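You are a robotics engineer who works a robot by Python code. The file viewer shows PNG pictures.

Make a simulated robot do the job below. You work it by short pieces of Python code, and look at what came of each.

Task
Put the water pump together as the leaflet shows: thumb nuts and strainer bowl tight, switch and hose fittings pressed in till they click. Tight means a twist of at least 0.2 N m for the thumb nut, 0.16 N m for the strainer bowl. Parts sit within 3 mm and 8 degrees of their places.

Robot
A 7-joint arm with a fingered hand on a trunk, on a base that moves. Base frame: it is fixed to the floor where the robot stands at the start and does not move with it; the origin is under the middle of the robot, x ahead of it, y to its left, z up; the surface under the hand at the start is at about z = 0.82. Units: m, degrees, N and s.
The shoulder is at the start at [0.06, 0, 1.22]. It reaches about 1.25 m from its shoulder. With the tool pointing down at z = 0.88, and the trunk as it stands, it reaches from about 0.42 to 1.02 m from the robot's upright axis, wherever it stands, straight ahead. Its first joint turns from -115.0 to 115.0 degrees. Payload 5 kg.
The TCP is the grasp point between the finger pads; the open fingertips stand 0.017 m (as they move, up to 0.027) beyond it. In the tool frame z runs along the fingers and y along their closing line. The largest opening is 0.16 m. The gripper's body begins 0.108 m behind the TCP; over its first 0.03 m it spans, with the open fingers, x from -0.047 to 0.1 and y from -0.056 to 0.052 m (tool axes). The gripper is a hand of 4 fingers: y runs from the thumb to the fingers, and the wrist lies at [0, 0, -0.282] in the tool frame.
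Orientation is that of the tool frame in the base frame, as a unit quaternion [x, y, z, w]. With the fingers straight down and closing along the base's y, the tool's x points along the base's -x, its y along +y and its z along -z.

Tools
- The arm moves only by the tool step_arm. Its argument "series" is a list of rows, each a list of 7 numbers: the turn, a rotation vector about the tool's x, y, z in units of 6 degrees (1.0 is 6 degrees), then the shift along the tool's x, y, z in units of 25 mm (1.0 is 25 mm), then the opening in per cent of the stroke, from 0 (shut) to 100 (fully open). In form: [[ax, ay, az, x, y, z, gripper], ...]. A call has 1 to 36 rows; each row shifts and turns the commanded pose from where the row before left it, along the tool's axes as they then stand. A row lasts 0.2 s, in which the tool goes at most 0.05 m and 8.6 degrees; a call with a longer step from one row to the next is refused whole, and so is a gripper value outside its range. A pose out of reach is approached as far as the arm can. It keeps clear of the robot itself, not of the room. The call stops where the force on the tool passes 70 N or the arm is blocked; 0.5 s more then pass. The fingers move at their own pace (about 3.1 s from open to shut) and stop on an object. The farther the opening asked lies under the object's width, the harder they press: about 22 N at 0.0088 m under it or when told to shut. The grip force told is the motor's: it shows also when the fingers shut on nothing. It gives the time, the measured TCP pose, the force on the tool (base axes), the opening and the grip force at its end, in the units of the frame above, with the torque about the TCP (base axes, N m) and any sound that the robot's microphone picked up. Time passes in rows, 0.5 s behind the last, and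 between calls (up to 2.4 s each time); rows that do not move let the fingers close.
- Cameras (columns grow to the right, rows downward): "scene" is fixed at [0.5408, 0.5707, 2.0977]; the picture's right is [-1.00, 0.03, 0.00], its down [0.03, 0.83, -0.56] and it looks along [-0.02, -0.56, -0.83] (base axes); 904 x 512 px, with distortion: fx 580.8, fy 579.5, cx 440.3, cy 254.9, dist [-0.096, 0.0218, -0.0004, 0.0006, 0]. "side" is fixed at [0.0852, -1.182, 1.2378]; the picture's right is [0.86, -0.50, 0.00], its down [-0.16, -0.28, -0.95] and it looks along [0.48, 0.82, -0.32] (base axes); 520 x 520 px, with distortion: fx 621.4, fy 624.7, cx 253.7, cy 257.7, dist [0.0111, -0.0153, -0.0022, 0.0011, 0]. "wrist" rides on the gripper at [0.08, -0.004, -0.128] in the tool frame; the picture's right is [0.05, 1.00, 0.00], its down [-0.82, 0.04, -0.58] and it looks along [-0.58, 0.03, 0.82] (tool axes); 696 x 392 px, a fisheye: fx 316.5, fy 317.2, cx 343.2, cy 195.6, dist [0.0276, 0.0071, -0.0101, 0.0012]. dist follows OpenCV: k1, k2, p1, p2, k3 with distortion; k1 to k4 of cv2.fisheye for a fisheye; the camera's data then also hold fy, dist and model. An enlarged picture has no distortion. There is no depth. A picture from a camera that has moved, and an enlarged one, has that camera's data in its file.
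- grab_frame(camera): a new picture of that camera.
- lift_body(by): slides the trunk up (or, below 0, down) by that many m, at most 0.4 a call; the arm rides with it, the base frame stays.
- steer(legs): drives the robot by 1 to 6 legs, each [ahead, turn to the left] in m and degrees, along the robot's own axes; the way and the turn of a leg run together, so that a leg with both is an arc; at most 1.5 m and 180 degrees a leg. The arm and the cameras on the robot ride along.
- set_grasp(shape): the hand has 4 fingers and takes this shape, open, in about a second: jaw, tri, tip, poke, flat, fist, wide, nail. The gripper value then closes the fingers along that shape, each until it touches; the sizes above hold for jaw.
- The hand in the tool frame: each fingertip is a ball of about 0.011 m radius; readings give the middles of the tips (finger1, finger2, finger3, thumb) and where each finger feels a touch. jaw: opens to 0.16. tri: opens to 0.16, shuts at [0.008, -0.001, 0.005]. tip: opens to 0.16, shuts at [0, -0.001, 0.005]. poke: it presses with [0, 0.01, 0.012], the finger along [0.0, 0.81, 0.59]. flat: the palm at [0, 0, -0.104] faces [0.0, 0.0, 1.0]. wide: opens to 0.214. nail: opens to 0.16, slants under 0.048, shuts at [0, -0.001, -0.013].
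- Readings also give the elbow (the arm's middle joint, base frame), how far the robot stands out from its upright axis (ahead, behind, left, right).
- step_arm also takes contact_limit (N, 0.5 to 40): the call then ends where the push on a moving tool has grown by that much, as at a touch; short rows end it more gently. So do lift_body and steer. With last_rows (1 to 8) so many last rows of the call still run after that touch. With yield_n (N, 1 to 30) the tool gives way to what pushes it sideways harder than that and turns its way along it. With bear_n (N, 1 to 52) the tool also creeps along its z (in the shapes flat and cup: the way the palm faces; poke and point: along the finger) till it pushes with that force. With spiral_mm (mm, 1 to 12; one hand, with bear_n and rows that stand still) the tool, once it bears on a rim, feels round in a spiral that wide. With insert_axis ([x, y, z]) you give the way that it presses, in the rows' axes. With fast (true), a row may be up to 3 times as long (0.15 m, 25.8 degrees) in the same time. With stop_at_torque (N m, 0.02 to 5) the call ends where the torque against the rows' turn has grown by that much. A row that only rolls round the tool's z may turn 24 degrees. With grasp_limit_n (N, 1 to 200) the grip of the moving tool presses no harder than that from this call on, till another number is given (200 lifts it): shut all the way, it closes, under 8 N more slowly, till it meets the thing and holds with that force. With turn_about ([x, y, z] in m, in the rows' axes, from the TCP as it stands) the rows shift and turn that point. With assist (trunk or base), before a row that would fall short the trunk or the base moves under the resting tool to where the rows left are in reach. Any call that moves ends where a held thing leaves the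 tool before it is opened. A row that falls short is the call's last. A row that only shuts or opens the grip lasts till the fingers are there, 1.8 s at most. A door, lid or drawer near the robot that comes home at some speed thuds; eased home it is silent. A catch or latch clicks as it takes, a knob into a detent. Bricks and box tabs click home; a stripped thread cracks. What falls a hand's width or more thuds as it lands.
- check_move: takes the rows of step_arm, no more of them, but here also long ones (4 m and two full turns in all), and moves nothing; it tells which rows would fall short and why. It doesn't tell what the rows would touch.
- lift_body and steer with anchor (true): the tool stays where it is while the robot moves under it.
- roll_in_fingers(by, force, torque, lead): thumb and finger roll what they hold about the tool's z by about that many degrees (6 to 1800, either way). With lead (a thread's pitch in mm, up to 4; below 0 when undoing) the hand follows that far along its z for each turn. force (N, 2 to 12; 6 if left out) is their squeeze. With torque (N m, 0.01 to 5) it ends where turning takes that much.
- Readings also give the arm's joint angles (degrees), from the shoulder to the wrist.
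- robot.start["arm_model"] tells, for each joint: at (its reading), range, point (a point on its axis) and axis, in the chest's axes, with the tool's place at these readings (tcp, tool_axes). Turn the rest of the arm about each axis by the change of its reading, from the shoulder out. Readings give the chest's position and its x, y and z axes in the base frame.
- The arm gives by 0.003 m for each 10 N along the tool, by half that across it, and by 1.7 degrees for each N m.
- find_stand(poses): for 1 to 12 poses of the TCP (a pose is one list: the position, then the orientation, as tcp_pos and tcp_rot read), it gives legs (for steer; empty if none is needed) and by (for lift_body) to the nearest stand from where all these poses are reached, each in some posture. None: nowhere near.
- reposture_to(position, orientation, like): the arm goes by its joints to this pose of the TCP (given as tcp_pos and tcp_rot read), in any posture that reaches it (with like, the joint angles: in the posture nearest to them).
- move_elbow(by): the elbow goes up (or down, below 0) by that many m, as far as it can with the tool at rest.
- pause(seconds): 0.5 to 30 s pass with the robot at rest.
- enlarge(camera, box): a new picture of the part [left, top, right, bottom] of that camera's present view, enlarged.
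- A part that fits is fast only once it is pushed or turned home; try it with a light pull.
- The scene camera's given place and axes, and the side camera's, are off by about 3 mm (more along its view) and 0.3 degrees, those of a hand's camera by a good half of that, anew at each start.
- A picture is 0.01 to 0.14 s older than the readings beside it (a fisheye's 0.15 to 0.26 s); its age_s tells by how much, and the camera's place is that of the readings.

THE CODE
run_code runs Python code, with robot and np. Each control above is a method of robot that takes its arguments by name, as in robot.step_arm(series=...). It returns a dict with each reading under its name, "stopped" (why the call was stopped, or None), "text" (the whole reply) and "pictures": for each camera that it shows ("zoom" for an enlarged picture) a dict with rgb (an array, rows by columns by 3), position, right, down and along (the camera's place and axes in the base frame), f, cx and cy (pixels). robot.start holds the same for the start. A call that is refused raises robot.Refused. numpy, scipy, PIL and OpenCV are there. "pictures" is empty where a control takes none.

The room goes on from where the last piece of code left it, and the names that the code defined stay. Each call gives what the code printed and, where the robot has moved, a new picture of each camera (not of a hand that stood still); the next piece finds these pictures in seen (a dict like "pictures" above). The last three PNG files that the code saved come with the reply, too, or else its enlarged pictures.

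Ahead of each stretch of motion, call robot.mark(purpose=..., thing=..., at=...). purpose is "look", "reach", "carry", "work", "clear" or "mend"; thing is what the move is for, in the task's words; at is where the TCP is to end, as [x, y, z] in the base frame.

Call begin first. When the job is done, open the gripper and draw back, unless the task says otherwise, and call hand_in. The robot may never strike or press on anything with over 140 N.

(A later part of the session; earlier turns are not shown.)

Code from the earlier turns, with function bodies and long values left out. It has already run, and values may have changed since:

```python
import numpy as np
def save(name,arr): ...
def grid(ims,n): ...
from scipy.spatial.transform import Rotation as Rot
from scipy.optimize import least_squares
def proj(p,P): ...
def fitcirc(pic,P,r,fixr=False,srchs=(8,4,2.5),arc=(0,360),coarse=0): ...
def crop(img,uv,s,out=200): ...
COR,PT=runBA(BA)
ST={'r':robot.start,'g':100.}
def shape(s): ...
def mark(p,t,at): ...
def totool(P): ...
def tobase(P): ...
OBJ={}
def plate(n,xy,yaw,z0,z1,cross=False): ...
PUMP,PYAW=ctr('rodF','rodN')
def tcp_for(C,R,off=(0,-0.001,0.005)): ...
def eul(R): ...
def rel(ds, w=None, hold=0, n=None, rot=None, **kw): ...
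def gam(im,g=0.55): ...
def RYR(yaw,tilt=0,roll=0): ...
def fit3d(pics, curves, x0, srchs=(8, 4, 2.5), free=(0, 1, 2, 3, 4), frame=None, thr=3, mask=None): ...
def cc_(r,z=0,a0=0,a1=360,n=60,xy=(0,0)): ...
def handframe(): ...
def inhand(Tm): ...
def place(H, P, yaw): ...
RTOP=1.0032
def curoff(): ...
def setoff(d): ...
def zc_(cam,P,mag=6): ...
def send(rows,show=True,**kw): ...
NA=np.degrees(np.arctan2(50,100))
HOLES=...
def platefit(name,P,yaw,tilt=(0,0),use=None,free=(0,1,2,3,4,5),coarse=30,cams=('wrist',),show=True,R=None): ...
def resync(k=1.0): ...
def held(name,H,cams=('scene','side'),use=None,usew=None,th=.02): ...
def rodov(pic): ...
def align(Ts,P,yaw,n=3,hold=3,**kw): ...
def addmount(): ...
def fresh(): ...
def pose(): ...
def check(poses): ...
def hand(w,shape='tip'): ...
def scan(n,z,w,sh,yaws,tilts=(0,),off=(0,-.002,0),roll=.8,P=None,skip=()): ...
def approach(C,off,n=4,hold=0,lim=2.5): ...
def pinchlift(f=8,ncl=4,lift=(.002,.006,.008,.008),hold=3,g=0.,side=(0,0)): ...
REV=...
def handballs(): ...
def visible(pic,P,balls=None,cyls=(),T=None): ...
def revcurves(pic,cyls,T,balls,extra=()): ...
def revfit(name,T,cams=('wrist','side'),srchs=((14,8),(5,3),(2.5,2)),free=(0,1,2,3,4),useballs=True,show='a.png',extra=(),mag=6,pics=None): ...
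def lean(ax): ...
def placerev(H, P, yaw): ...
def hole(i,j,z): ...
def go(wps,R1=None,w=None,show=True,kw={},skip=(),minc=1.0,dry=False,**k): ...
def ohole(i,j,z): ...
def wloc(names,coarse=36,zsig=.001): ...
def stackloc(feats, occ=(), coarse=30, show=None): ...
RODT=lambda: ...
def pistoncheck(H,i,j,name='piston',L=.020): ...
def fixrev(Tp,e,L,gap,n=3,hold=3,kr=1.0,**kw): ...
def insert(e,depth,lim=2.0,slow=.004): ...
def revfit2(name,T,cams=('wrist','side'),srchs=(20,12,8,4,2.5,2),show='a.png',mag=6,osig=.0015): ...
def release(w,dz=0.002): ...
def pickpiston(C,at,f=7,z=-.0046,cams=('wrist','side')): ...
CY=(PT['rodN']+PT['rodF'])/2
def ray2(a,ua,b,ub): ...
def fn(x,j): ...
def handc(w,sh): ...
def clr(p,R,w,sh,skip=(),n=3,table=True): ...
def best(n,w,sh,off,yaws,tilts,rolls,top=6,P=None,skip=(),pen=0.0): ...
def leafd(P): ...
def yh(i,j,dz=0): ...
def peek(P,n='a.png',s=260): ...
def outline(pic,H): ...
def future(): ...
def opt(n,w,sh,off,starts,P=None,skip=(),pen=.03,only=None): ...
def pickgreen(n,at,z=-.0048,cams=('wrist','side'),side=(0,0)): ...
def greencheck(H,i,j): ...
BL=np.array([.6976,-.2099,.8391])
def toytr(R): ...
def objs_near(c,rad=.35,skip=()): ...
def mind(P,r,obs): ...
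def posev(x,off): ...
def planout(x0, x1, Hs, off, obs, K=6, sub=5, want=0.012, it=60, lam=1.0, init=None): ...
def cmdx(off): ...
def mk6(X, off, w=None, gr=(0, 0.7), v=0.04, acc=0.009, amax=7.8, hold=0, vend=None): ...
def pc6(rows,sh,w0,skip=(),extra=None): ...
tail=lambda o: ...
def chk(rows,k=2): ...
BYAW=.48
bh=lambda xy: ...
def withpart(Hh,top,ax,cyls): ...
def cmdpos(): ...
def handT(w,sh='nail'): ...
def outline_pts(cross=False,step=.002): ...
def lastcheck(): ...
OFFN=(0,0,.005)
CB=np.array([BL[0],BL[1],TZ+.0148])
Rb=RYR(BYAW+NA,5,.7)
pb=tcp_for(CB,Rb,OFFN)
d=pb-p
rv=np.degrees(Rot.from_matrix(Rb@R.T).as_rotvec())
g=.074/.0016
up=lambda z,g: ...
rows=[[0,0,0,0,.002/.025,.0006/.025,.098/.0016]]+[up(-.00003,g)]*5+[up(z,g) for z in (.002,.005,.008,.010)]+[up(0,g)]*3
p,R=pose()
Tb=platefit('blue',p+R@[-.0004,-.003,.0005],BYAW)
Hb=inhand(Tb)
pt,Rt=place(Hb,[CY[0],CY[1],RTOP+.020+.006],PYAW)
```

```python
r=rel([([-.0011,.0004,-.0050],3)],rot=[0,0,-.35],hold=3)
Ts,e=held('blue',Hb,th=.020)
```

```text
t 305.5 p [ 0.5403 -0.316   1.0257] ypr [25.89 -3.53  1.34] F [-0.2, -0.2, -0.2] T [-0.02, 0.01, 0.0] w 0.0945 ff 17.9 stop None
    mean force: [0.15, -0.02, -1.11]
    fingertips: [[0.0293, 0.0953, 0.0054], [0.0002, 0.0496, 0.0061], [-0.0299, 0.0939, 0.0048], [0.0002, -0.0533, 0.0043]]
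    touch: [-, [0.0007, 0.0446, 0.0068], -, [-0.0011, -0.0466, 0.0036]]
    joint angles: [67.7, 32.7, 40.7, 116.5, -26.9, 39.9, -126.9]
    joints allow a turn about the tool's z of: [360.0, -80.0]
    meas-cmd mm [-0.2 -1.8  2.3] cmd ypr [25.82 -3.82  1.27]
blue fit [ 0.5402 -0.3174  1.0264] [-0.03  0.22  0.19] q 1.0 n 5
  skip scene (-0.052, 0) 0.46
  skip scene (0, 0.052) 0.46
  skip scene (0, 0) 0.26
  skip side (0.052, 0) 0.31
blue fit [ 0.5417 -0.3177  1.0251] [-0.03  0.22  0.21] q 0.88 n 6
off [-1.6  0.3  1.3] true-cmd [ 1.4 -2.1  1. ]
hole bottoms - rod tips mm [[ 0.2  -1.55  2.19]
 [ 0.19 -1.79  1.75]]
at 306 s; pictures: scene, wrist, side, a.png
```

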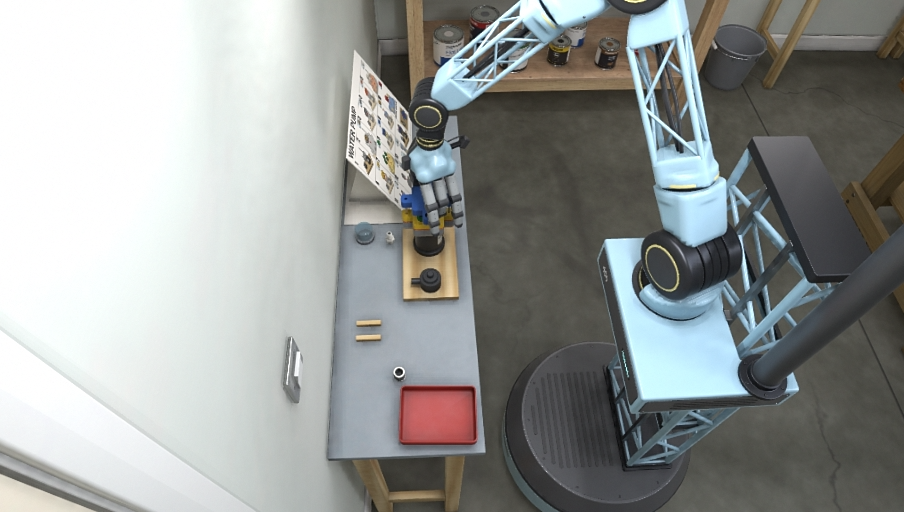

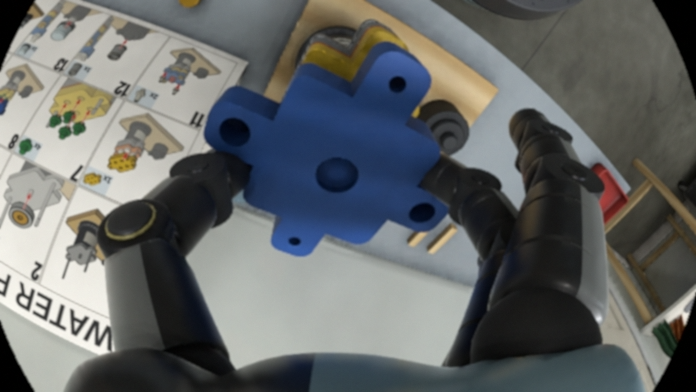

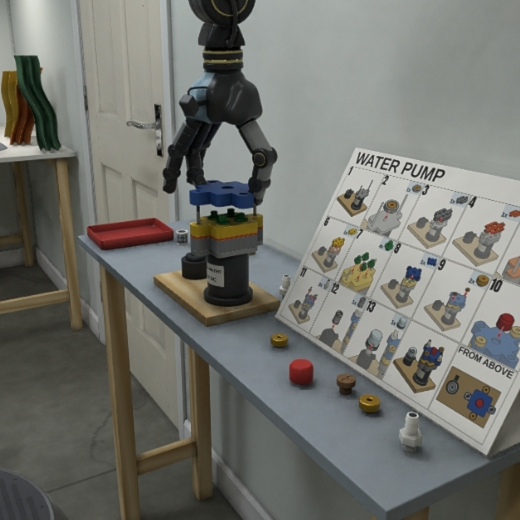

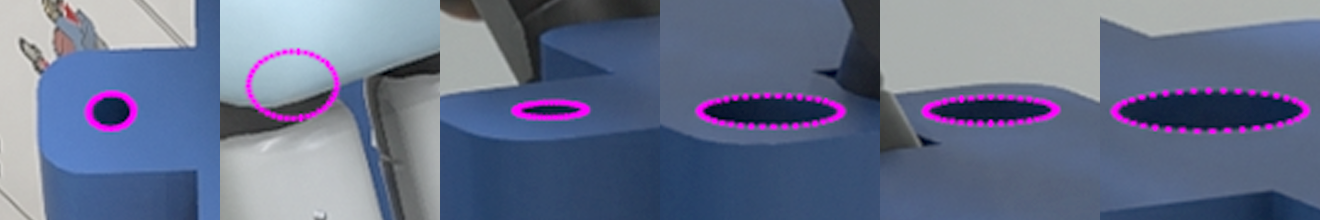

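```python
def held2(name,H,sel,th=.02):
    p,R=pose(); Tw=platefit(name,p+R@H[0],0,R=R@H[1],coarse=20,show=False); P,Rr=Tw; pics=[];cur=[];obs=[]
    for cam,i in sel:
        xy,r_=HOLES[name][i]; C=P+Rr@[*xy,0]; pic=zc_(cam,C); C2,rr,q=fitcirc(pic,C,r_,fixr=True,coarse=14,srchs=(4,2.5))
        if q>.55: pics.append(pic); cur.append(cc_(r_,0,n=40,xy=xy)); obs.append((pic,np.r_[xy,0],proj(pic,C2)[0]))
        else: print('skip',cam,i,q)
    x0=np.r_[P,Rot.from_matrix(Rr).as_euler('xyz')]
    x0[:3]=least_squares(lambda x: np.concatenate([proj(pc,x+Rr@q)[0]-uv for pc,q,uv in obs]),P,loss='soft_l1',x_scale=1e-3).x
    Ts,y,q,ims=fit3d(pics,cur,x0,srchs=(3,2),free=(0,1,2,5),thr=1.5); setoff(Tw[0]-Ts[0])
    save('a.png',grid([gam(crop(i,o[2],90,220),.7) for i,o in zip(ims,obs)],6))
    e=np.array([(Ts[0]+Ts[1]@[s*.052,0,-th]-PT[n])*1000 for s,n in((-1,'rodN'),(1,'rodF'))]); print('q',round(q,2),'top',Ts[0],'hole bottoms - rod tips mm',np.round(e,2)); return Ts,e/1000
SEL=[('scene',1),('side',0),('side',2),('side',3),('side',4)]
Ts,e=held2('blue',Hb,SEL)
```

```text
blue fit [ 0.5417 -0.3177  1.0251] [-0.02  0.22  0.19] q 1.0 n 5
q 1.0 top [ 0.5417 -0.3177  1.0252] hole bottoms - rod tips mm [[ 0.19 -1.64  2.2 ]
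 [ 0.18 -1.82  1.78]]
at 306 s; pictures: a.png
```

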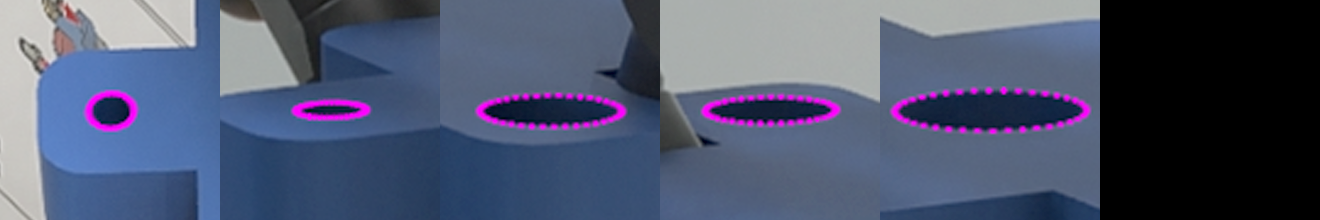

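```python
r=rel([([-.0002,.0012,-.0008],2)],hold=2)
Ts,e=held2('blue',Hb,SEL)
```

```text
t 306.5 p [ 0.5433 -0.3151  1.0257] ypr [26.01 -3.59  1.25] F [0.3, 0.3, -1.7] T [-0.03, -0.03, 0.0] w 0.0945 ff 18.2 stop None
    mean force: [-0.38, 0.08, -1.45]
    fingertips: [[0.0293, 0.0953, 0.0054], [0.0002, 0.0496, 0.0061], [-0.0299, 0.0939, 0.0048], [0.0002, -0.0533, 0.0043]]
    touch: [-, [0.0013, 0.0443, 0.0063], -, [-0.0012, -0.0465, 0.0035]]
    joint angles: [67.6, 32.6, 40.7, 116.6, -26.9, 39.8, -126.7]
    joints allow a turn about the tool's z of: [360.0, -80.0]
    meas-cmd mm [ 3.1 -2.1  3.1] cmd ypr [25.82 -3.82  1.27]
blue fit [ 0.5432 -0.3165  1.0264] [-0.08  0.14  0.3 ] q 1.0 n 5
q 1.0 top [ 0.542  -0.3159  1.0251] hole bottoms - rod tips mm [[ 0.51  0.18  2.01]
 [ 0.51 -0.05  1.73]]
at 307 s; pictures: scene, wrist, side, a.png
```

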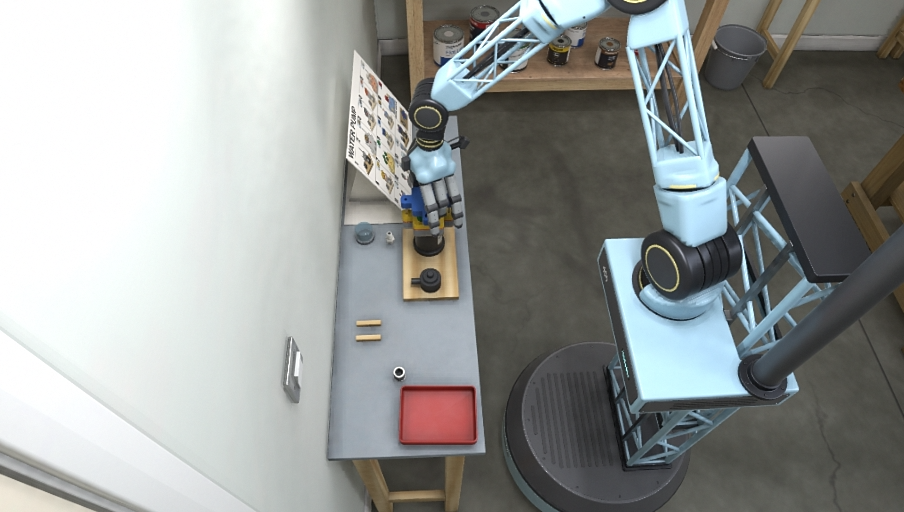

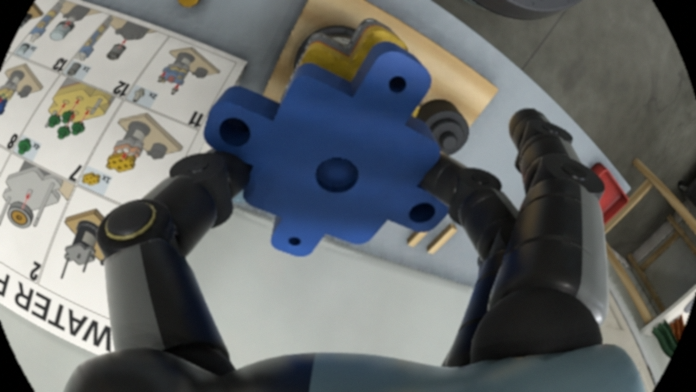

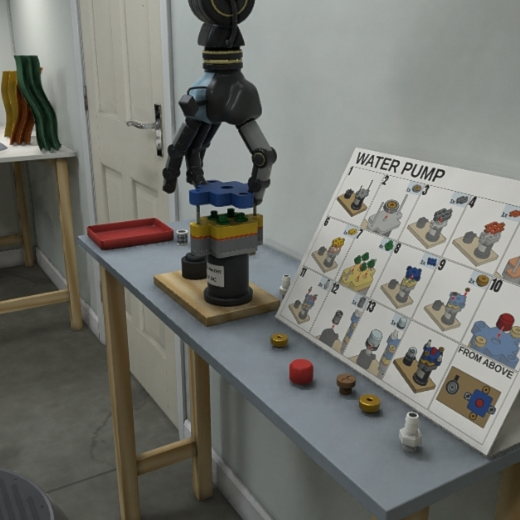

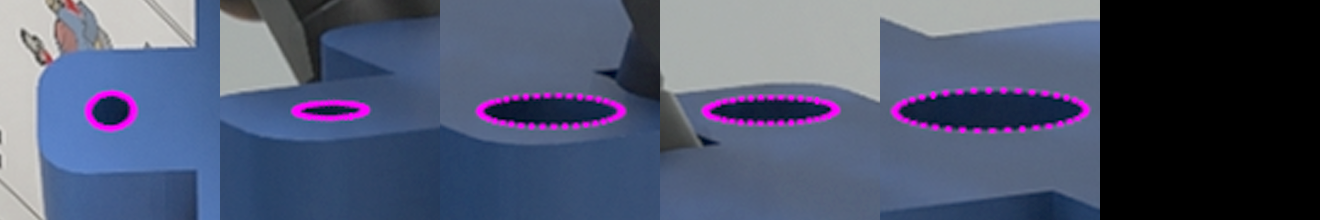

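```python
r=rel([([-.0003,0,-.0008],2),([0,0,-.005],4),([0,0,-.022],6),([0,0,-.007],4)],contact_limit=3.5,hold=2)
Ts,e=held2('blue',Hb,SEL)
z=zc_('side',[PUMP[0],PUMP[1],.975],5); save('b.png',gam(z['rgb'],.8))
```

```text
t 310.4 p [ 0.5417 -0.316   0.991 ] ypr [25.89 -3.51  1.3 ] F [-0.1, 0.5, -0.1] T [0.0, -0.01, 0.01] w 0.0945 ff 18.2 stop stopped in row 17: the force on the tool changed by as much as was asked; the commanded pose now lies on the row's line, as far along as the tool got
    fingertips: [[0.0293, 0.0953, 0.0054], [0.0002, 0.0496, 0.0061], [-0.0299, 0.0939, 0.0048], [0.0002, -0.0533, 0.0043]]
    touch: [-, [0.0008, 0.0438, 0.006], -, [-0.0004, -0.0459, 0.0041]]
    joint angles: [65.6, 35.3, 38.0, 117.1, -29.5, 36.7, -124.9]
    joints allow a turn about the tool's z of: [360.0, -80.0]
    stopped in row 17: the force on the tool changed by as much as was asked; the commanded pose now lies on the row's line, as far along as the tool got
    meas-cmd mm [ 1.8 -3.   0. ] cmd ypr [25.82 -3.82  1.27]
blue fit [ 0.5415 -0.3173  0.9919] [0.01 0.07 0.25] q 0.94 n 5
skip side 0 0.5277777777777778
q 0.97 top [ 0.5414 -0.3176  0.9923] hole bottoms - rod tips mm [[ -0.09  -1.55 -30.76]
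 [ -0.1   -1.67 -30.93]]
at 310 s; pictures: scene, wrist, side, a.png, b.png
```

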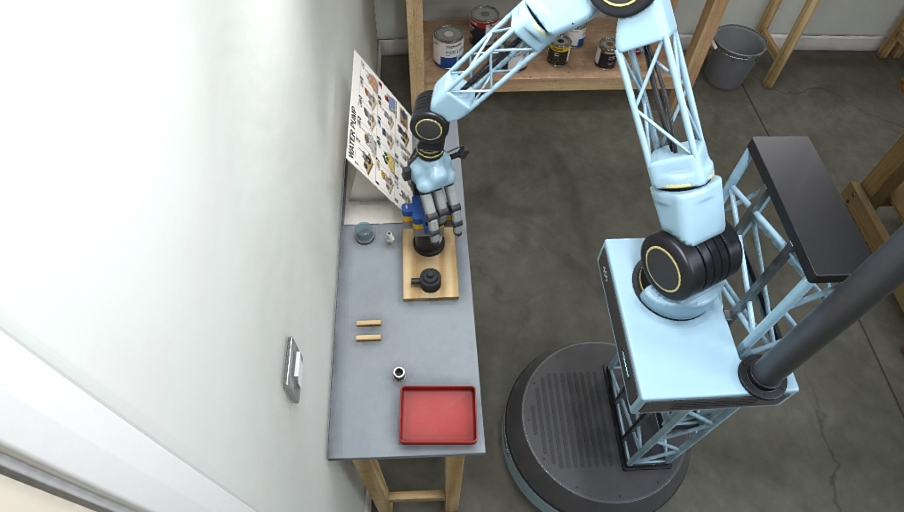

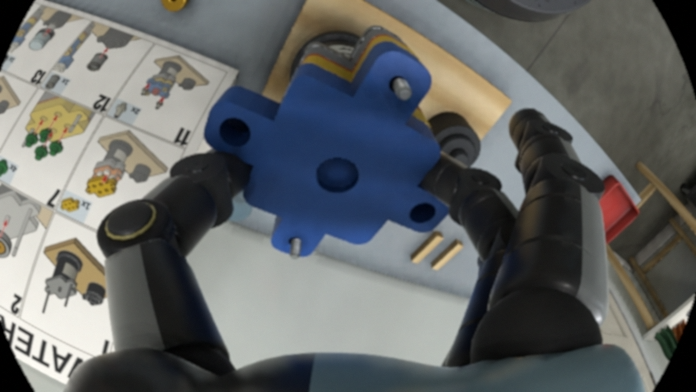

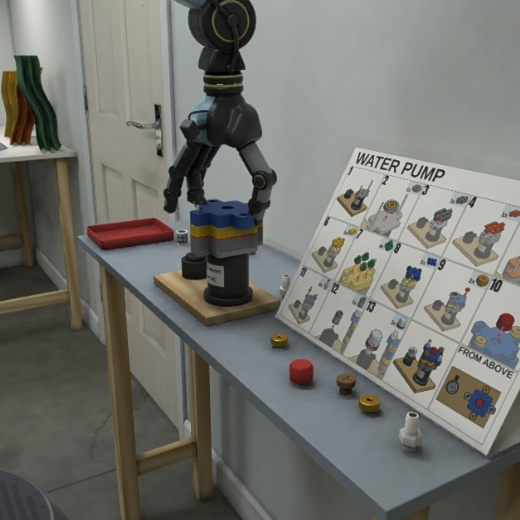

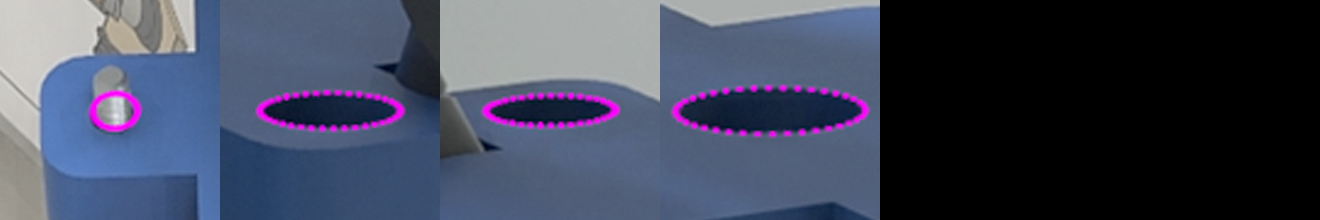

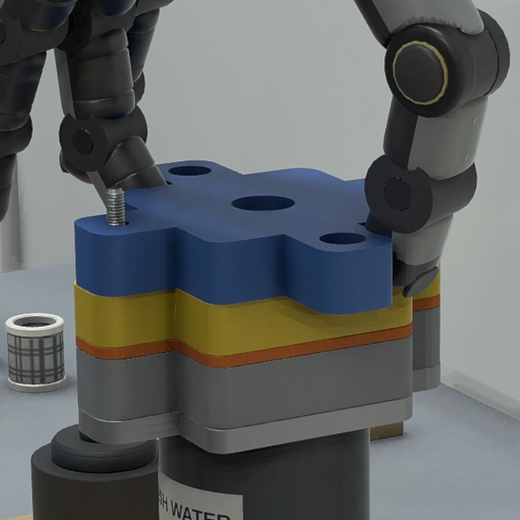

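```python
BM=np.array([.5415,-.3165,.9923]); BMY=.25; plate('blue',BM,BMY,.972,.9923,cross=True)
for k in('v11','v1m','vm1','vmm'): OBJ[k]=[]
print(REV['nut'],REV['red'],REV['screen'])
OFFP=(.0003,-.003,-.0046)
for n in('nut1','nut2'):
    for y in(-180,-150,-120,-90,-60,-30,-15,0,15,30,45,60,75):
        R=RYR(y,0,3.5); print(n,y,clr(tcp_for(PT[n],R,OFFP),R,.028,'nail+',skip=[n],n=4))
a=zc_('side',PT['nut1'],6); b=zc_('side',PT['nut2'],6); save('a.png',np.hstack([gam(crop(a['rgb'],(260,270),200,500),.8),gam(crop(b['rgb'],(260,270),240,500),.8)]))
```

```text
[(0.0123, -0.0103, 0), (0.008, -0.0143, -0.0103)] [(0.016, -0.022, -0.005), (0.013, -0.005, 0), (0.01, -0.026, -0.022)] [(0.013, -0.003, 0), (0.0124, -0.0265, -0.003), (0.013, -0.0295, -0.0265)]
nut1 -180 [(-23.4, 'red'), (0.1, 'table'), (2.8, 'leaflet'), (16.8, 'brown')]
nut1 -150 [(-12.5, 'leaflet'), (0.1, 'table'), (22.5, 'brown'), (26.1, 'red')]
nut1 -120 [(-13.0, 'leaflet'), (0.1, 'table'), (11.4, 'blue'), (32.1, 'yellow')]
nut1 -90 [(-12.8, 'leaflet'), (-0.9, 'blue'), (0.1, 'table'), (25.5, 'yellow')]
nut1 -60 [(-13.0, 'leaflet'), (0.1, 'table'), (17.1, 'base'), (34.9, 'blue')]
nut1 -30 [(-12.3, 'leaflet'), (-8.0, 'base'), (0.1, 'table'), (6.7, 'motor')]
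nut1 -15 [(-10.3, 'motor'), (-10.0, 'leaflet'), (-8.0, 'base'), (0.1, 'table')]
nut1 0 [(-8.0, 'base'), (0.1, 'table'), (1.2, 'motor'), (7.5, 'leaflet')]
nut1 15 [(-10.0, 'motor'), (-8.0, 'base'), (0.1, 'table'), (19.0, 'leaflet')]
nut1 30 [(-8.0, 'base'), (0.1, 'table'), (9.2, 'leaflet'), (10.2, 'motor')]
nut1 45 [(-3.6, 'base'), (0.1, 'table'), (1.1, 'leaflet'), (36.9, 'motor')]
nut1 60 [(-5.5, 'leaflet'), (0.1, 'table'), (20.2, 'base'), (40.3, 'blue')]
nut1 75 [(-10.7, 'leaflet'), (0.1, 'table'), (34.0, 'blue'), (46.7, 'base')]
nut2 -180 [(-8.8, 'brown'), (0.1, 'table'), (0.3, 'fitA'), (1.1, 'leaflet')]
nut2 -150 [(-12.5, 'leaflet'), (-1.5, 'brown'), (0.1, 'table'), (14.9, 'fitA')]
nut2 -120 [(-13.0, 'leaflet'), (0.1, 'table'), (17.9, 'brown'), (41.7, 'red')]
nut2 -90 [(-12.8, 'leaflet'), (0.1, 'table'), (30.2, 'brown'), (57.1, 'fitA')]
nut2 -60 [(-13.0, 'leaflet'), (0.1, 'table'), (19.6, 'brown'), (34.7, 'fitA')]
nut2 -30 [(-12.5, 'leaflet'), (0.1, 'table'), (4.3, 'brown'), (11.9, 'fitA')]
nut2 -15 [(-11.5, 'leaflet'), (-1.5, 'brown'), (0.1, 'table'), (0.4, 'fitA')]
nut2 0 [(-23.4, 'red'), (-3.0, 'brown'), (0.1, 'table'), (0.6, 'leaflet')]
nut2 15 [(-3.1, 'red'), (-1.4, 'brown'), (0.1, 'table'), (13.6, 'fitA')]
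nut2 30 [(-17.7, 'red'), (0.1, 'table'), (4.5, 'brown'), (7.6, 'leaflet')]
nut2 45 [(-10.2, 'red'), (-0.5, 'leaflet'), (0.1, 'table'), (12.5, 'brown')]
nut2 60 [(-7.1, 'leaflet'), (0.1, 'table'), (16.5, 'red'), (19.6, 'brown')]
nut2 75 [(-12.4, 'leaflet'), (0.1, 'table'), (26.4, 'brown'), (42.4, 'red')]
at 310 s; pictures: a.png
```

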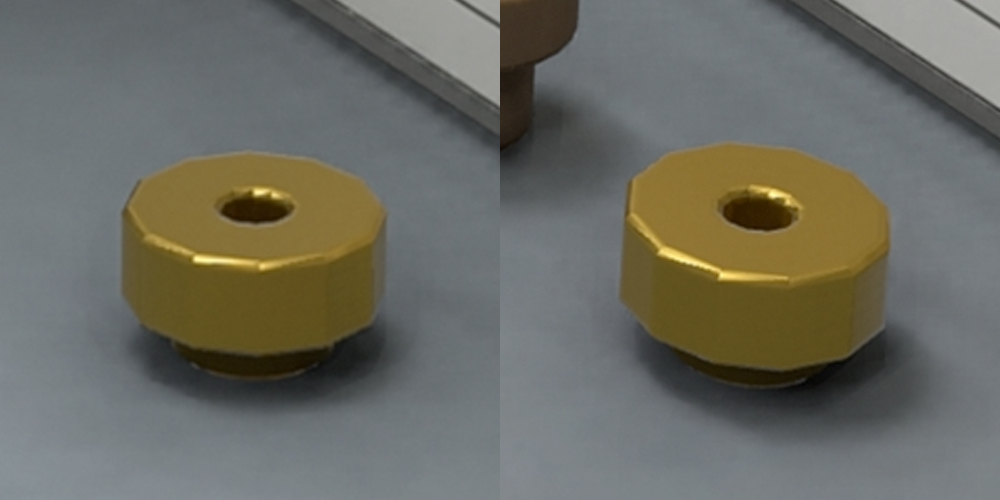

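```python
for n in('nut1','nut2'):
    for y in(35,40,45,50,55,60,65):
        R=RYR(y,0,0); p=np.r_[PT[n][:2],.8368]-R@[0,-.002,0]; print(n,y,clr(p,R,.034,'tip+',skip=[n],n=3,table=False))
print(PT['nut1'],PT['nut2'],PT['red'],PT['brown'])
```

```text
nut1 35 [(-7.2, 'base'), (13.9, 'leaflet'), (19.8, 'motor')]
nut1 40 [(-6.1, 'base'), (12.2, 'leaflet'), (28.1, 'motor')]
nut1 45 [(-2.5, 'base'), (10.7, 'leaflet'), (34.9, 'blue')]
nut1 50 [(2.7, 'base'), (9.2, 'leaflet'), (35.4, 'blue')]
nut1 55 [(7.7, 'leaflet'), (10.9, 'base'), (36.4, 'blue')]
nut1 60 [(5.4, 'leaflet'), (20.5, 'base'), (35.7, 'blue')]
nut1 65 [(3.5, 'leaflet'), (30.1, 'base'), (34.0, 'blue')]
nut2 35 [(-24.7, 'red'), (5.5, 'brown'), (12.2, 'leaflet')]
nut2 40 [(-18.9, 'red'), (8.6, 'brown'), (10.6, 'leaflet')]
nut2 45 [(-10.2, 'red'), (9.0, 'leaflet'), (11.6, 'brown')]
nut2 50 [(-1.3, 'red'), (7.6, 'leaflet'), (14.5, 'brown')]
nut2 55 [(6.1, 'leaflet'), (7.5, 'red'), (17.3, 'brown')]
nut2 60 [(3.8, 'leaflet'), (16.3, 'red'), (19.8, 'brown')]
nut2 65 [(1.9, 'leaflet'), (22.3, 'brown'), (25.0, 'red')]
[ 0.5373 -0.4833  0.8337] [ 0.5392 -0.6834  0.8337] [ 0.5065 -0.5845  0.8457] [ 0.5398 -0.6347  0.8391]
at 310 s; pictures: none, as the robot has not moved
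```

```python
r=rel([([0,.0007,0],1)])
mark('clear','blue cover',ST['cmd'][0]+[0,0,.05])
r=shape('tip')
OFFT=(0,-.002,0); xs=cmdx(OFFT); N1=np.r_[PT['nut1'][:2],.8368]
X2=np.array([xs,xs+[0,0,.05,2,0,0],[.505,-.43,1.04,42,2,.5],[.515,-.48,.95,55,0,0],np.r_[N1+[0,0,.022],55,0,0]])
rows=mk6(X2,OFFT,w=.036,gr=(0.1,.72),v=.03,acc=.007,hold=3); c=pc6(rows,'tip',.16); print(len(rows),c); t=robot.check_move(series=rows)['text']; print(t)
```

```text
t 310.7 p [ 0.5417 -0.316   0.991 ] ypr [25.89 -3.52  1.3 ] F [0.1, 0.7, 1.3] T [-0.01, 0.02, 0.04] w 0.0945 ff 17.5 stop None
    fingertips: [[0.0293, 0.0953, 0.0054], [0.0002, 0.0496, 0.0061], [-0.0299, 0.0939, 0.0048], [0.0002, -0.0533, 0.0043]]
    touch: [-, [0.0009, 0.0436, 0.0061], -, [0.0002, -0.046, 0.004]]
    joint angles: [65.6, 35.3, 38.0, 117.1, -29.5, 36.7, -124.9]
    joints allow a turn about the tool's z of: [360.0, -80.0]
    meas-cmd mm [ 1.8 -3.7  0. ] cmd ypr [25.82 -3.82  1.27]
t 311.6 p [ 0.5417 -0.3161  0.991 ] ypr [25.87 -3.51  1.3 ] F [0.1, 0.0, -0.4] T [0.03, 0.01, -0.03] w 0.1598 ff 0.1 stop None
    fingertips: [[0.0302, 0.1225, -0.0133], [0.0009, 0.089, 0.0075], [-0.0299, 0.1232, -0.0129], [-0.0002, -0.0906, 0.0049]]
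    joint angles: [65.6, 35.3, 38.0, 117.1, -29.5, 36.7, -124.9]
19 [(13.9, 'nut1', 15), (15.1, 'blue', 1), (18.4, 'leaflet', 15), (22.3, 'rodN', 5), (22.3, 'table', 15), (31.2, 'yellow', 0)]
every row is in reach
fingertips at the last pose, as now bent (base frame): [[0.42, -0.439, 0.873], [0.465, -0.434, 0.853], [0.454, -0.39, 0.873], [0.612, -0.536, 0.854]]
at 312 s; pictures: scene, wrist, side
```

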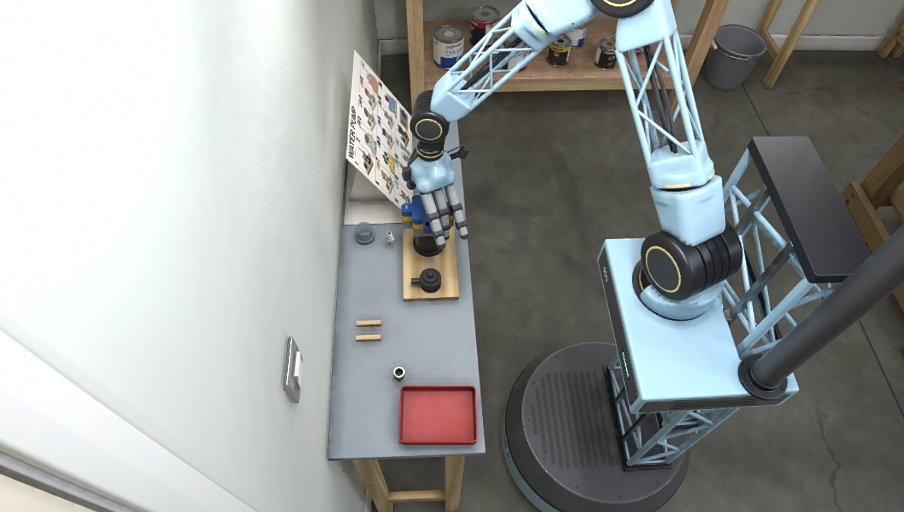

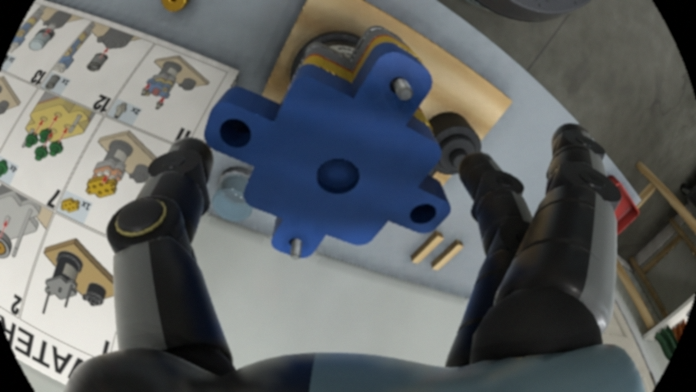

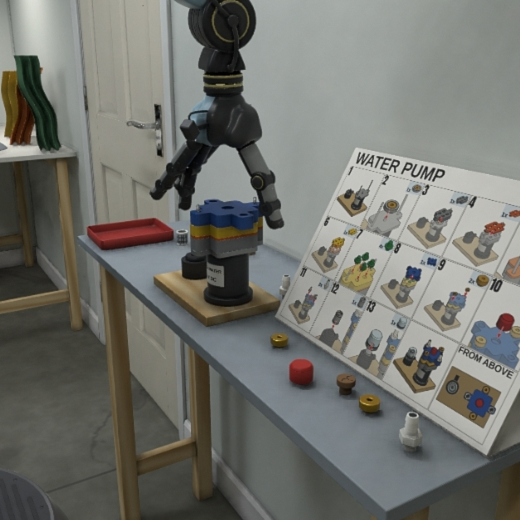

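```python
rows=mk6(X2,OFFT,w=.036,gr=(0.0,.62),v=.028,acc=.007,hold=3); c=pc6(rows,'tip',.16); print(len(rows),c)
mark('reach','thumb nut',N1)
r=send(rows)
T=revfit2('nut',(PT['nut1'],np.eye(3)),cams=('wrist','side'))
```

```text
20 [(11.5, 'blue', 1), (13.9, 'nut1', 16), (18.4, 'leaflet', 16), (21.3, 'rodN', 5), (22.3, 'table', 16), (28.4, 'yellow', 0)]
t 315.8 p [ 0.5371 -0.486   0.8608] ypr [55.01  0.23  0.31] F [-1.0, 1.0, 0.4] T [-0.01, 0.01, 0.0] w 0.0363 ff 0.1 stop None
    mean force: [0.49, -0.09, -0.41]
    fingertips: [[0.0301, 0.1254, -0.0149], [-0.0006, 0.0284, 0.0063], [-0.0306, 0.1254, -0.0144], [-0.0002, -0.0312, 0.0037]]
    joint angles: [69.3, 55.1, 33.3, 99.5, -45.1, 39.9, -156.0]
    joints allow a turn about the tool's z of: [360.0, -30.0]
    meas-cmd mm [ 1.5 -3.9  2. ] cmd ypr [55.  0.  0.]
nut in tool [-1.   0.2 24. ] lean [ 0.57 -1.02] off [ -9.2 -16.3  11.3] q 0.89
at 316 s; pictures: scene, wrist, side, a.png
```

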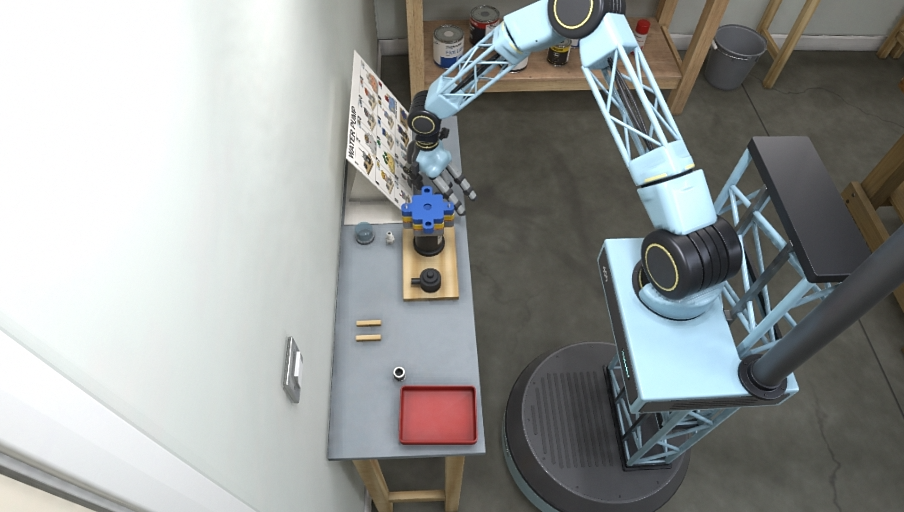

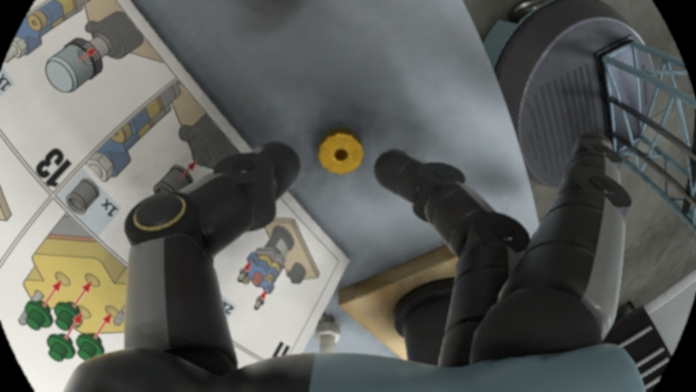

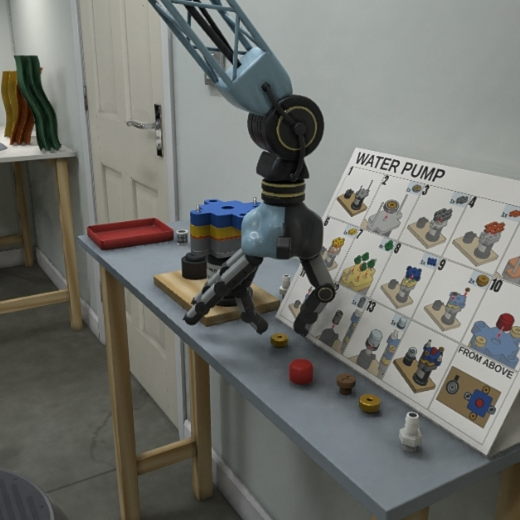

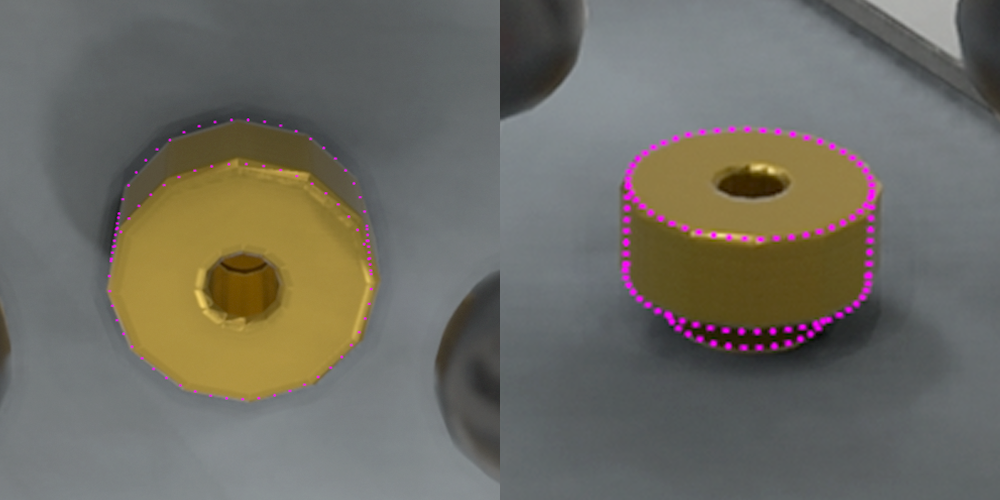

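```python
REV['nut']=[(.0128,-.0100,-.0006),(.008,-.0140,-.0100)]
T=revfit2('nut',(PT['nut1'],np.eye(3)),cams=('wrist','side'))
Tw=revfit('nut',(tobase(T[0]),np.eye(3)),cams=('wrist',),free=(0,1,2),srchs=((4,3),(2,2)),show=None); print(Tw[0]-PT['nut1'])
wloc(['nut1'])
```

```text
nut in tool [-3.5  0.4 28.1] lean [1.12 0.19] off [-0.4 -2.3 -0.1] q 0.89
nut top [ 0.5385 -0.4829  0.8328] lean xy deg [0. 0.] q 0.88 views 1 in tool [-3.4  0.5 28. ]
[ 0.0012  0.0004 -0.0009]
wloc ['nut1'] [ 0.7 -0.3  0. ] res [ 0. -0.]
true-cmd [ 0.7 -3.6  2. ]
at 316 s; pictures: a.png
```

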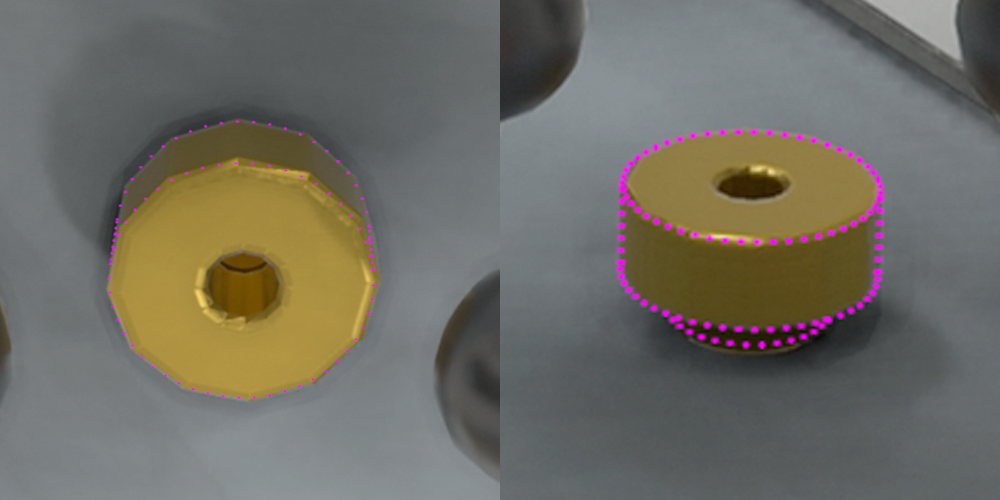

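```python
p,R=pose(); d=PT['nut1']-(p+R@[0,-.0014,.0025]); d[2]=.8358-p[2]; print(d)
r=rel([(np.r_[d[:2],d[2]*.55],3),([0,0,d[2]*.3],2),([0,0,d[2]*.15],3)],contact_limit=2,hold=3)
wloc(['nut1']); print(totool(PT['nut1'])*1000)
T=revfit2('nut',(PT['nut1'],np.eye(3)),cams=('wrist','side'))
```

```text
[-0.0002  0.0032 -0.025 ]
t 317.6 p [ 0.536  -0.4845  0.8393] ypr [55.15  0.28  0.22] F [-0.7, 0.4, 1.6] T [-0.02, -0.05, 0.01] w 0.036 ff 0.1 stop stopped in row 7: the force on the tool changed by as much as was asked; the commanded pose now lies on the row's line, as far along as the tool got
    fingertips: [[0.0301, 0.1254, -0.0149], [-0.0006, 0.0284, 0.0063], [-0.0306, 0.1254, -0.0144], [-0.0002, -0.0312, 0.0037]]
    touch: [-, -, -, [-0.0027, -0.0355, 0.0188]]
    joint angles: [69.0, 56.9, 32.8, 99.4, -47.1, 38.6, -154.5]
    joints allow a turn about the tool's z of: [360.0, -30.0]
    stopped in row 7: the force on the tool changed by as much as was asked; the commanded pose now lies on the row's line, as far along as the tool got
    meas-cmd mm [ 0.6 -5.6  0. ] cmd ypr [55.  0.  0.]
wloc ['nut1'] [-0.5 -0.8 -0.1] res [0. 0.]
true-cmd [ 1.  -4.8  0.1]
[-0.8419 -0.4778  5.6646]
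nut in tool [-2.1 -0.6  7.2] lean [ 1.82 -0.32] off [-3.7 -5.7  1.8] q 0.92
at 318 s; pictures: scene, wrist, side, a.png
```

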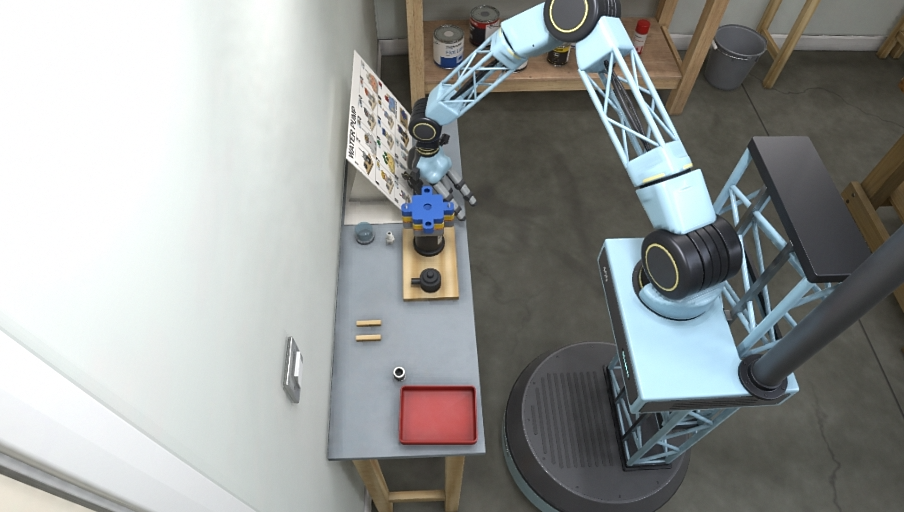

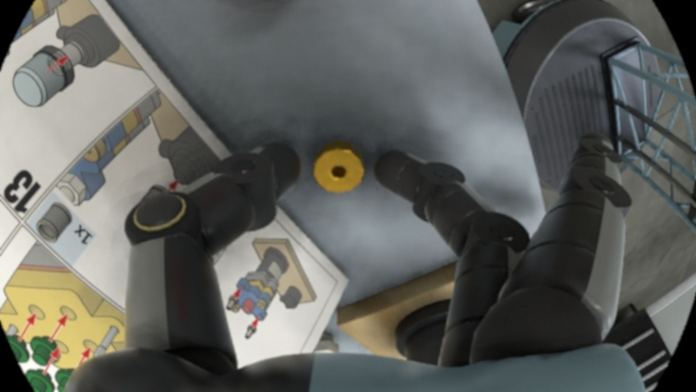

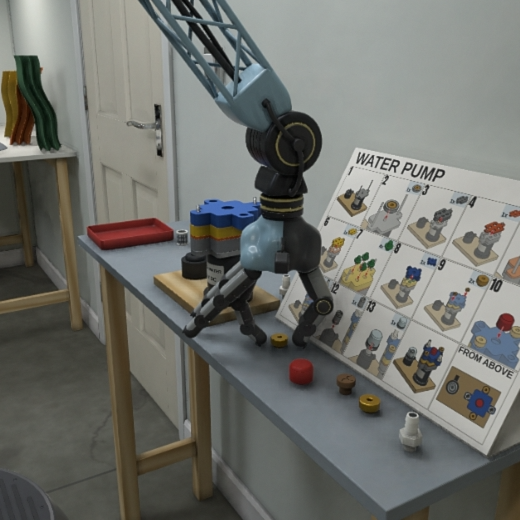

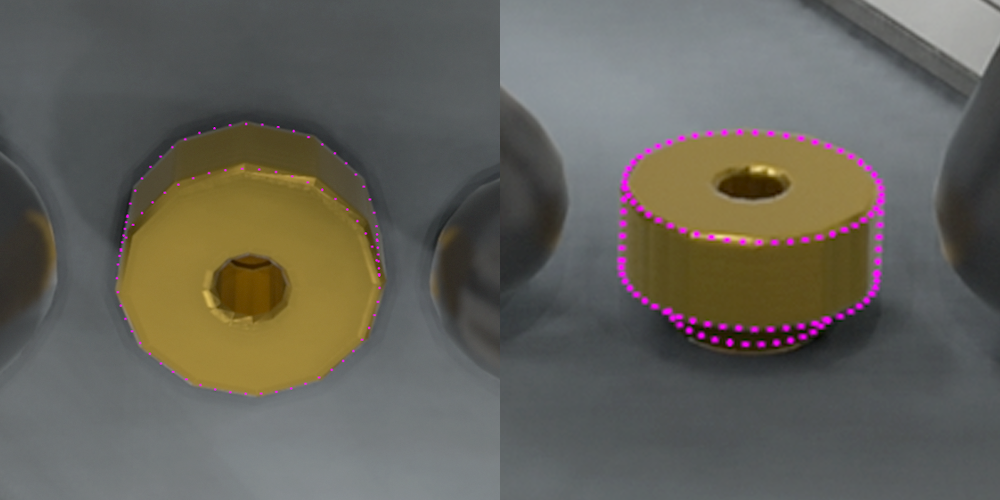

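```python
mark('carry','thumb nut',PT['rodF']+[0,0,.018])
R=ST['cmd'][1]; g=0.; up=lambda z: [0,0,0]+[float(v) for v in R.T@np.array([0,0,z])/.025]+[g]
rows=[[0,0,0,-.0006/.025,.0005/.025,0,.030/.0016]]+[up(-.00003)]*5+[up(z) for z in (.002,.005,.008,.010)]+[up(0)]*3
r=send(rows,grasp_limit_n=8)
Hn=revfit2('nut',(tobase([0,-.002,.005]),np.eye(3)),cams=('wrist','side'))
```

```text
t 321.0 p [ 0.538  -0.4823  0.8642] ypr [55.03  0.15  0.31] F [0.7, -0.1, -0.8] T [-0.01, -0.03, 0.01] w 0.0227 ff 7.4 stop None
    mean force: [-0.25, -0.32, -0.23]
    fingertips: [[0.0307, 0.0964, 0.0042], [0.0004, 0.0191, 0.0059], [-0.0302, 0.0946, 0.0052], [0.0006, -0.0237, 0.0044]]
    touch: [-, [-0.0009, 0.0099, 0.0057], -, [0.0011, -0.0139, 0.0053]]
    joint angles: [69.7, 54.9, 34.1, 100.1, -45.7, 40.2, -155.2]
    joints allow a turn about the tool's z of: [360.0, -30.0]
    meas-cmd mm [ 2.7 -4.2  0. ] cmd ypr [55.  0.  0.]
nut in tool [-2.3 -1.6  8.5] lean [0.07 1.63] off [ 0.6 -1.5 -1.1] q 0.9
at 321 s; pictures: scene, wrist, side, a.png
```

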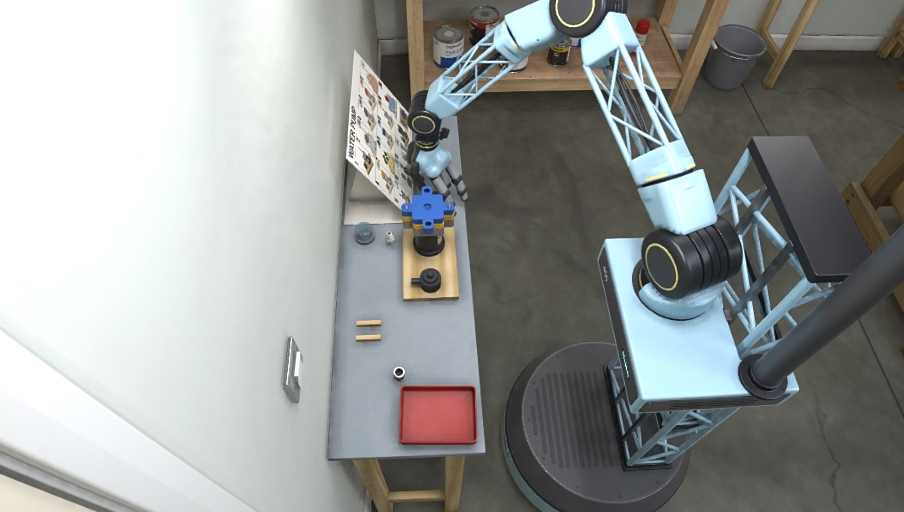

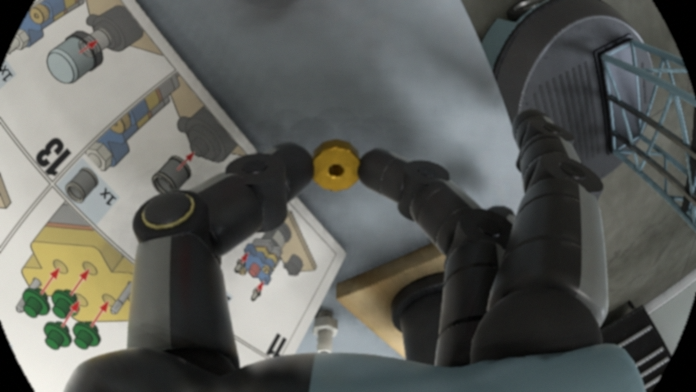

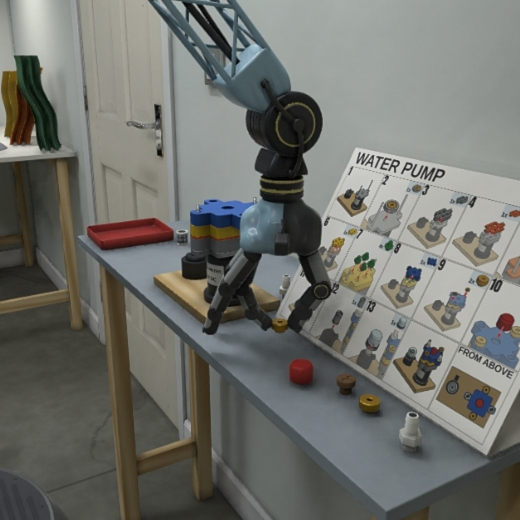

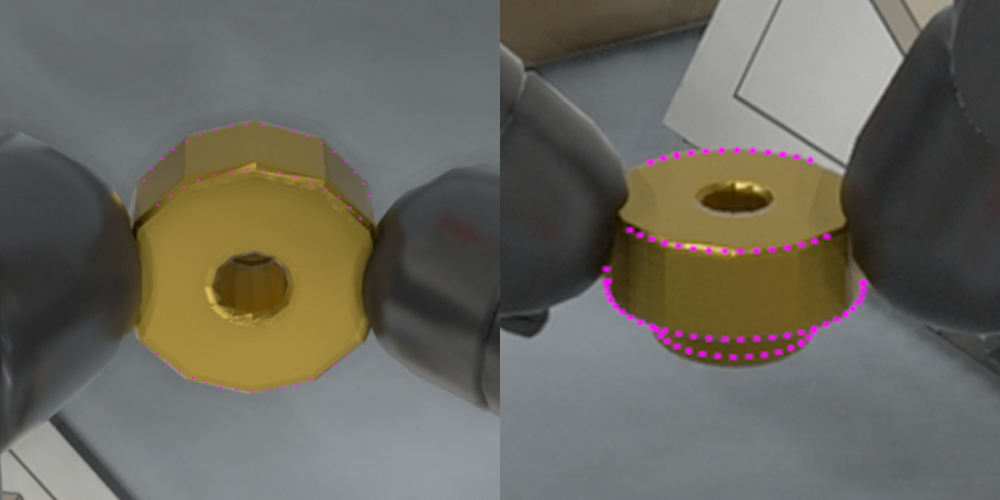

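```python
REV['nut']=[(.0126,-.0100,0),(.008,-.0142,-.0100)]; OBJ['nut1']=[]
Hn=(np.array([-.0002,-.0016,.0055]),Hn[1]); ax=Hn[1][:,2]; print(np.degrees(ax[:2]))
xs=cmdx(Hn[0]); tg=PT['rodF']+[0,0,.0142+.0045]
X2=np.array([xs,[.535,-.478,.97,52,0,0],[.555,-.42,1.045,30,0,0],[tg[0]-.004,tg[1]-.012,1.052,3,0,0],np.r_[tg,0,0,0]])
rows=mk6(X2,Hn[0],v=.03,acc=.007,hold=3); c=pc6(rows,'tip+',.023); print(len(rows),c)
r=send(rows)
def nutcheck(H,rod,show='a.png'):
    p,R=pose(); Rb_=Rot.from_euler('z',BMY,degrees=True)
    ft=[(BM+Rb_.apply([*xy,0]),r_) for xy,r_ in HOLES['blue'][2:]]
    stackloc(ft,[((p+R@H[0],R@H[1]),REV['nut'])],show='b.png'); p,R=pose()
    Tp=revfit('nut',(p+R@H[0],R@H[1]),srchs=((12,8),(4,3),(2.5,2)),show=show)
    e=Tp[0]-Tp[1][:,2]*.0142-PT[rod]; print('bore bottom - rod tip mm',np.round(e*1000,2)); return Tp,e
Tp,e=nutcheck(Hn,'rodF')
```

```text
[-1.2279  1.1859]
19 [(15.1, 'rodF', 15), (16.7, 'blue', 7), (25.2, 'base', 0), (25.4, 'leaflet', 0), (29.1, 'rodN', 7), (30.7, 'table', 0)]
t 324.9 p [ 0.596  -0.3169  1.029 ] ypr [ 0.13  0.4  -0.01] F [0.4, -0.2, -0.3] T [-0.03, 0.01, -0.01] w 0.0219 ff 7.7 stop None
    mean force: [-0.06, 0.09, -0.9]
    fingertips: [[0.0307, 0.0964, 0.0042], [0.0007, 0.0201, 0.0061], [-0.0302, 0.0946, 0.0052], [0.0006, -0.0237, 0.0044]]
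    touch: [-, [-0.0013, 0.0115, 0.0056], -, [0.0013, -0.0136, 0.0051]]
    joint angles: [54.3, 34.1, 30.8, 108.6, -24.6, 44.3, -100.0]
    joints allow a turn about the tool's z of: [340.0, -100.0]
    meas-cmd mm [ 2.7 -2.8  1.6] cmd ypr [-0.  0. -0.]
stackloc [-0.11 -0.04  1.5 ] q 1.0 n 3 true-cmd [ 2.8 -2.8  0.1]
nut top [ 0.5964 -0.3181  1.0214] lean xy deg [2.85 2.07] q 0.62 views 2 in tool [-0.3 -1.2  6.2]
bore bottom - rod tip mm [ 2.18 -2.96  4.01]
at 325 s; pictures: scene, wrist, side, b.png, a.png
```

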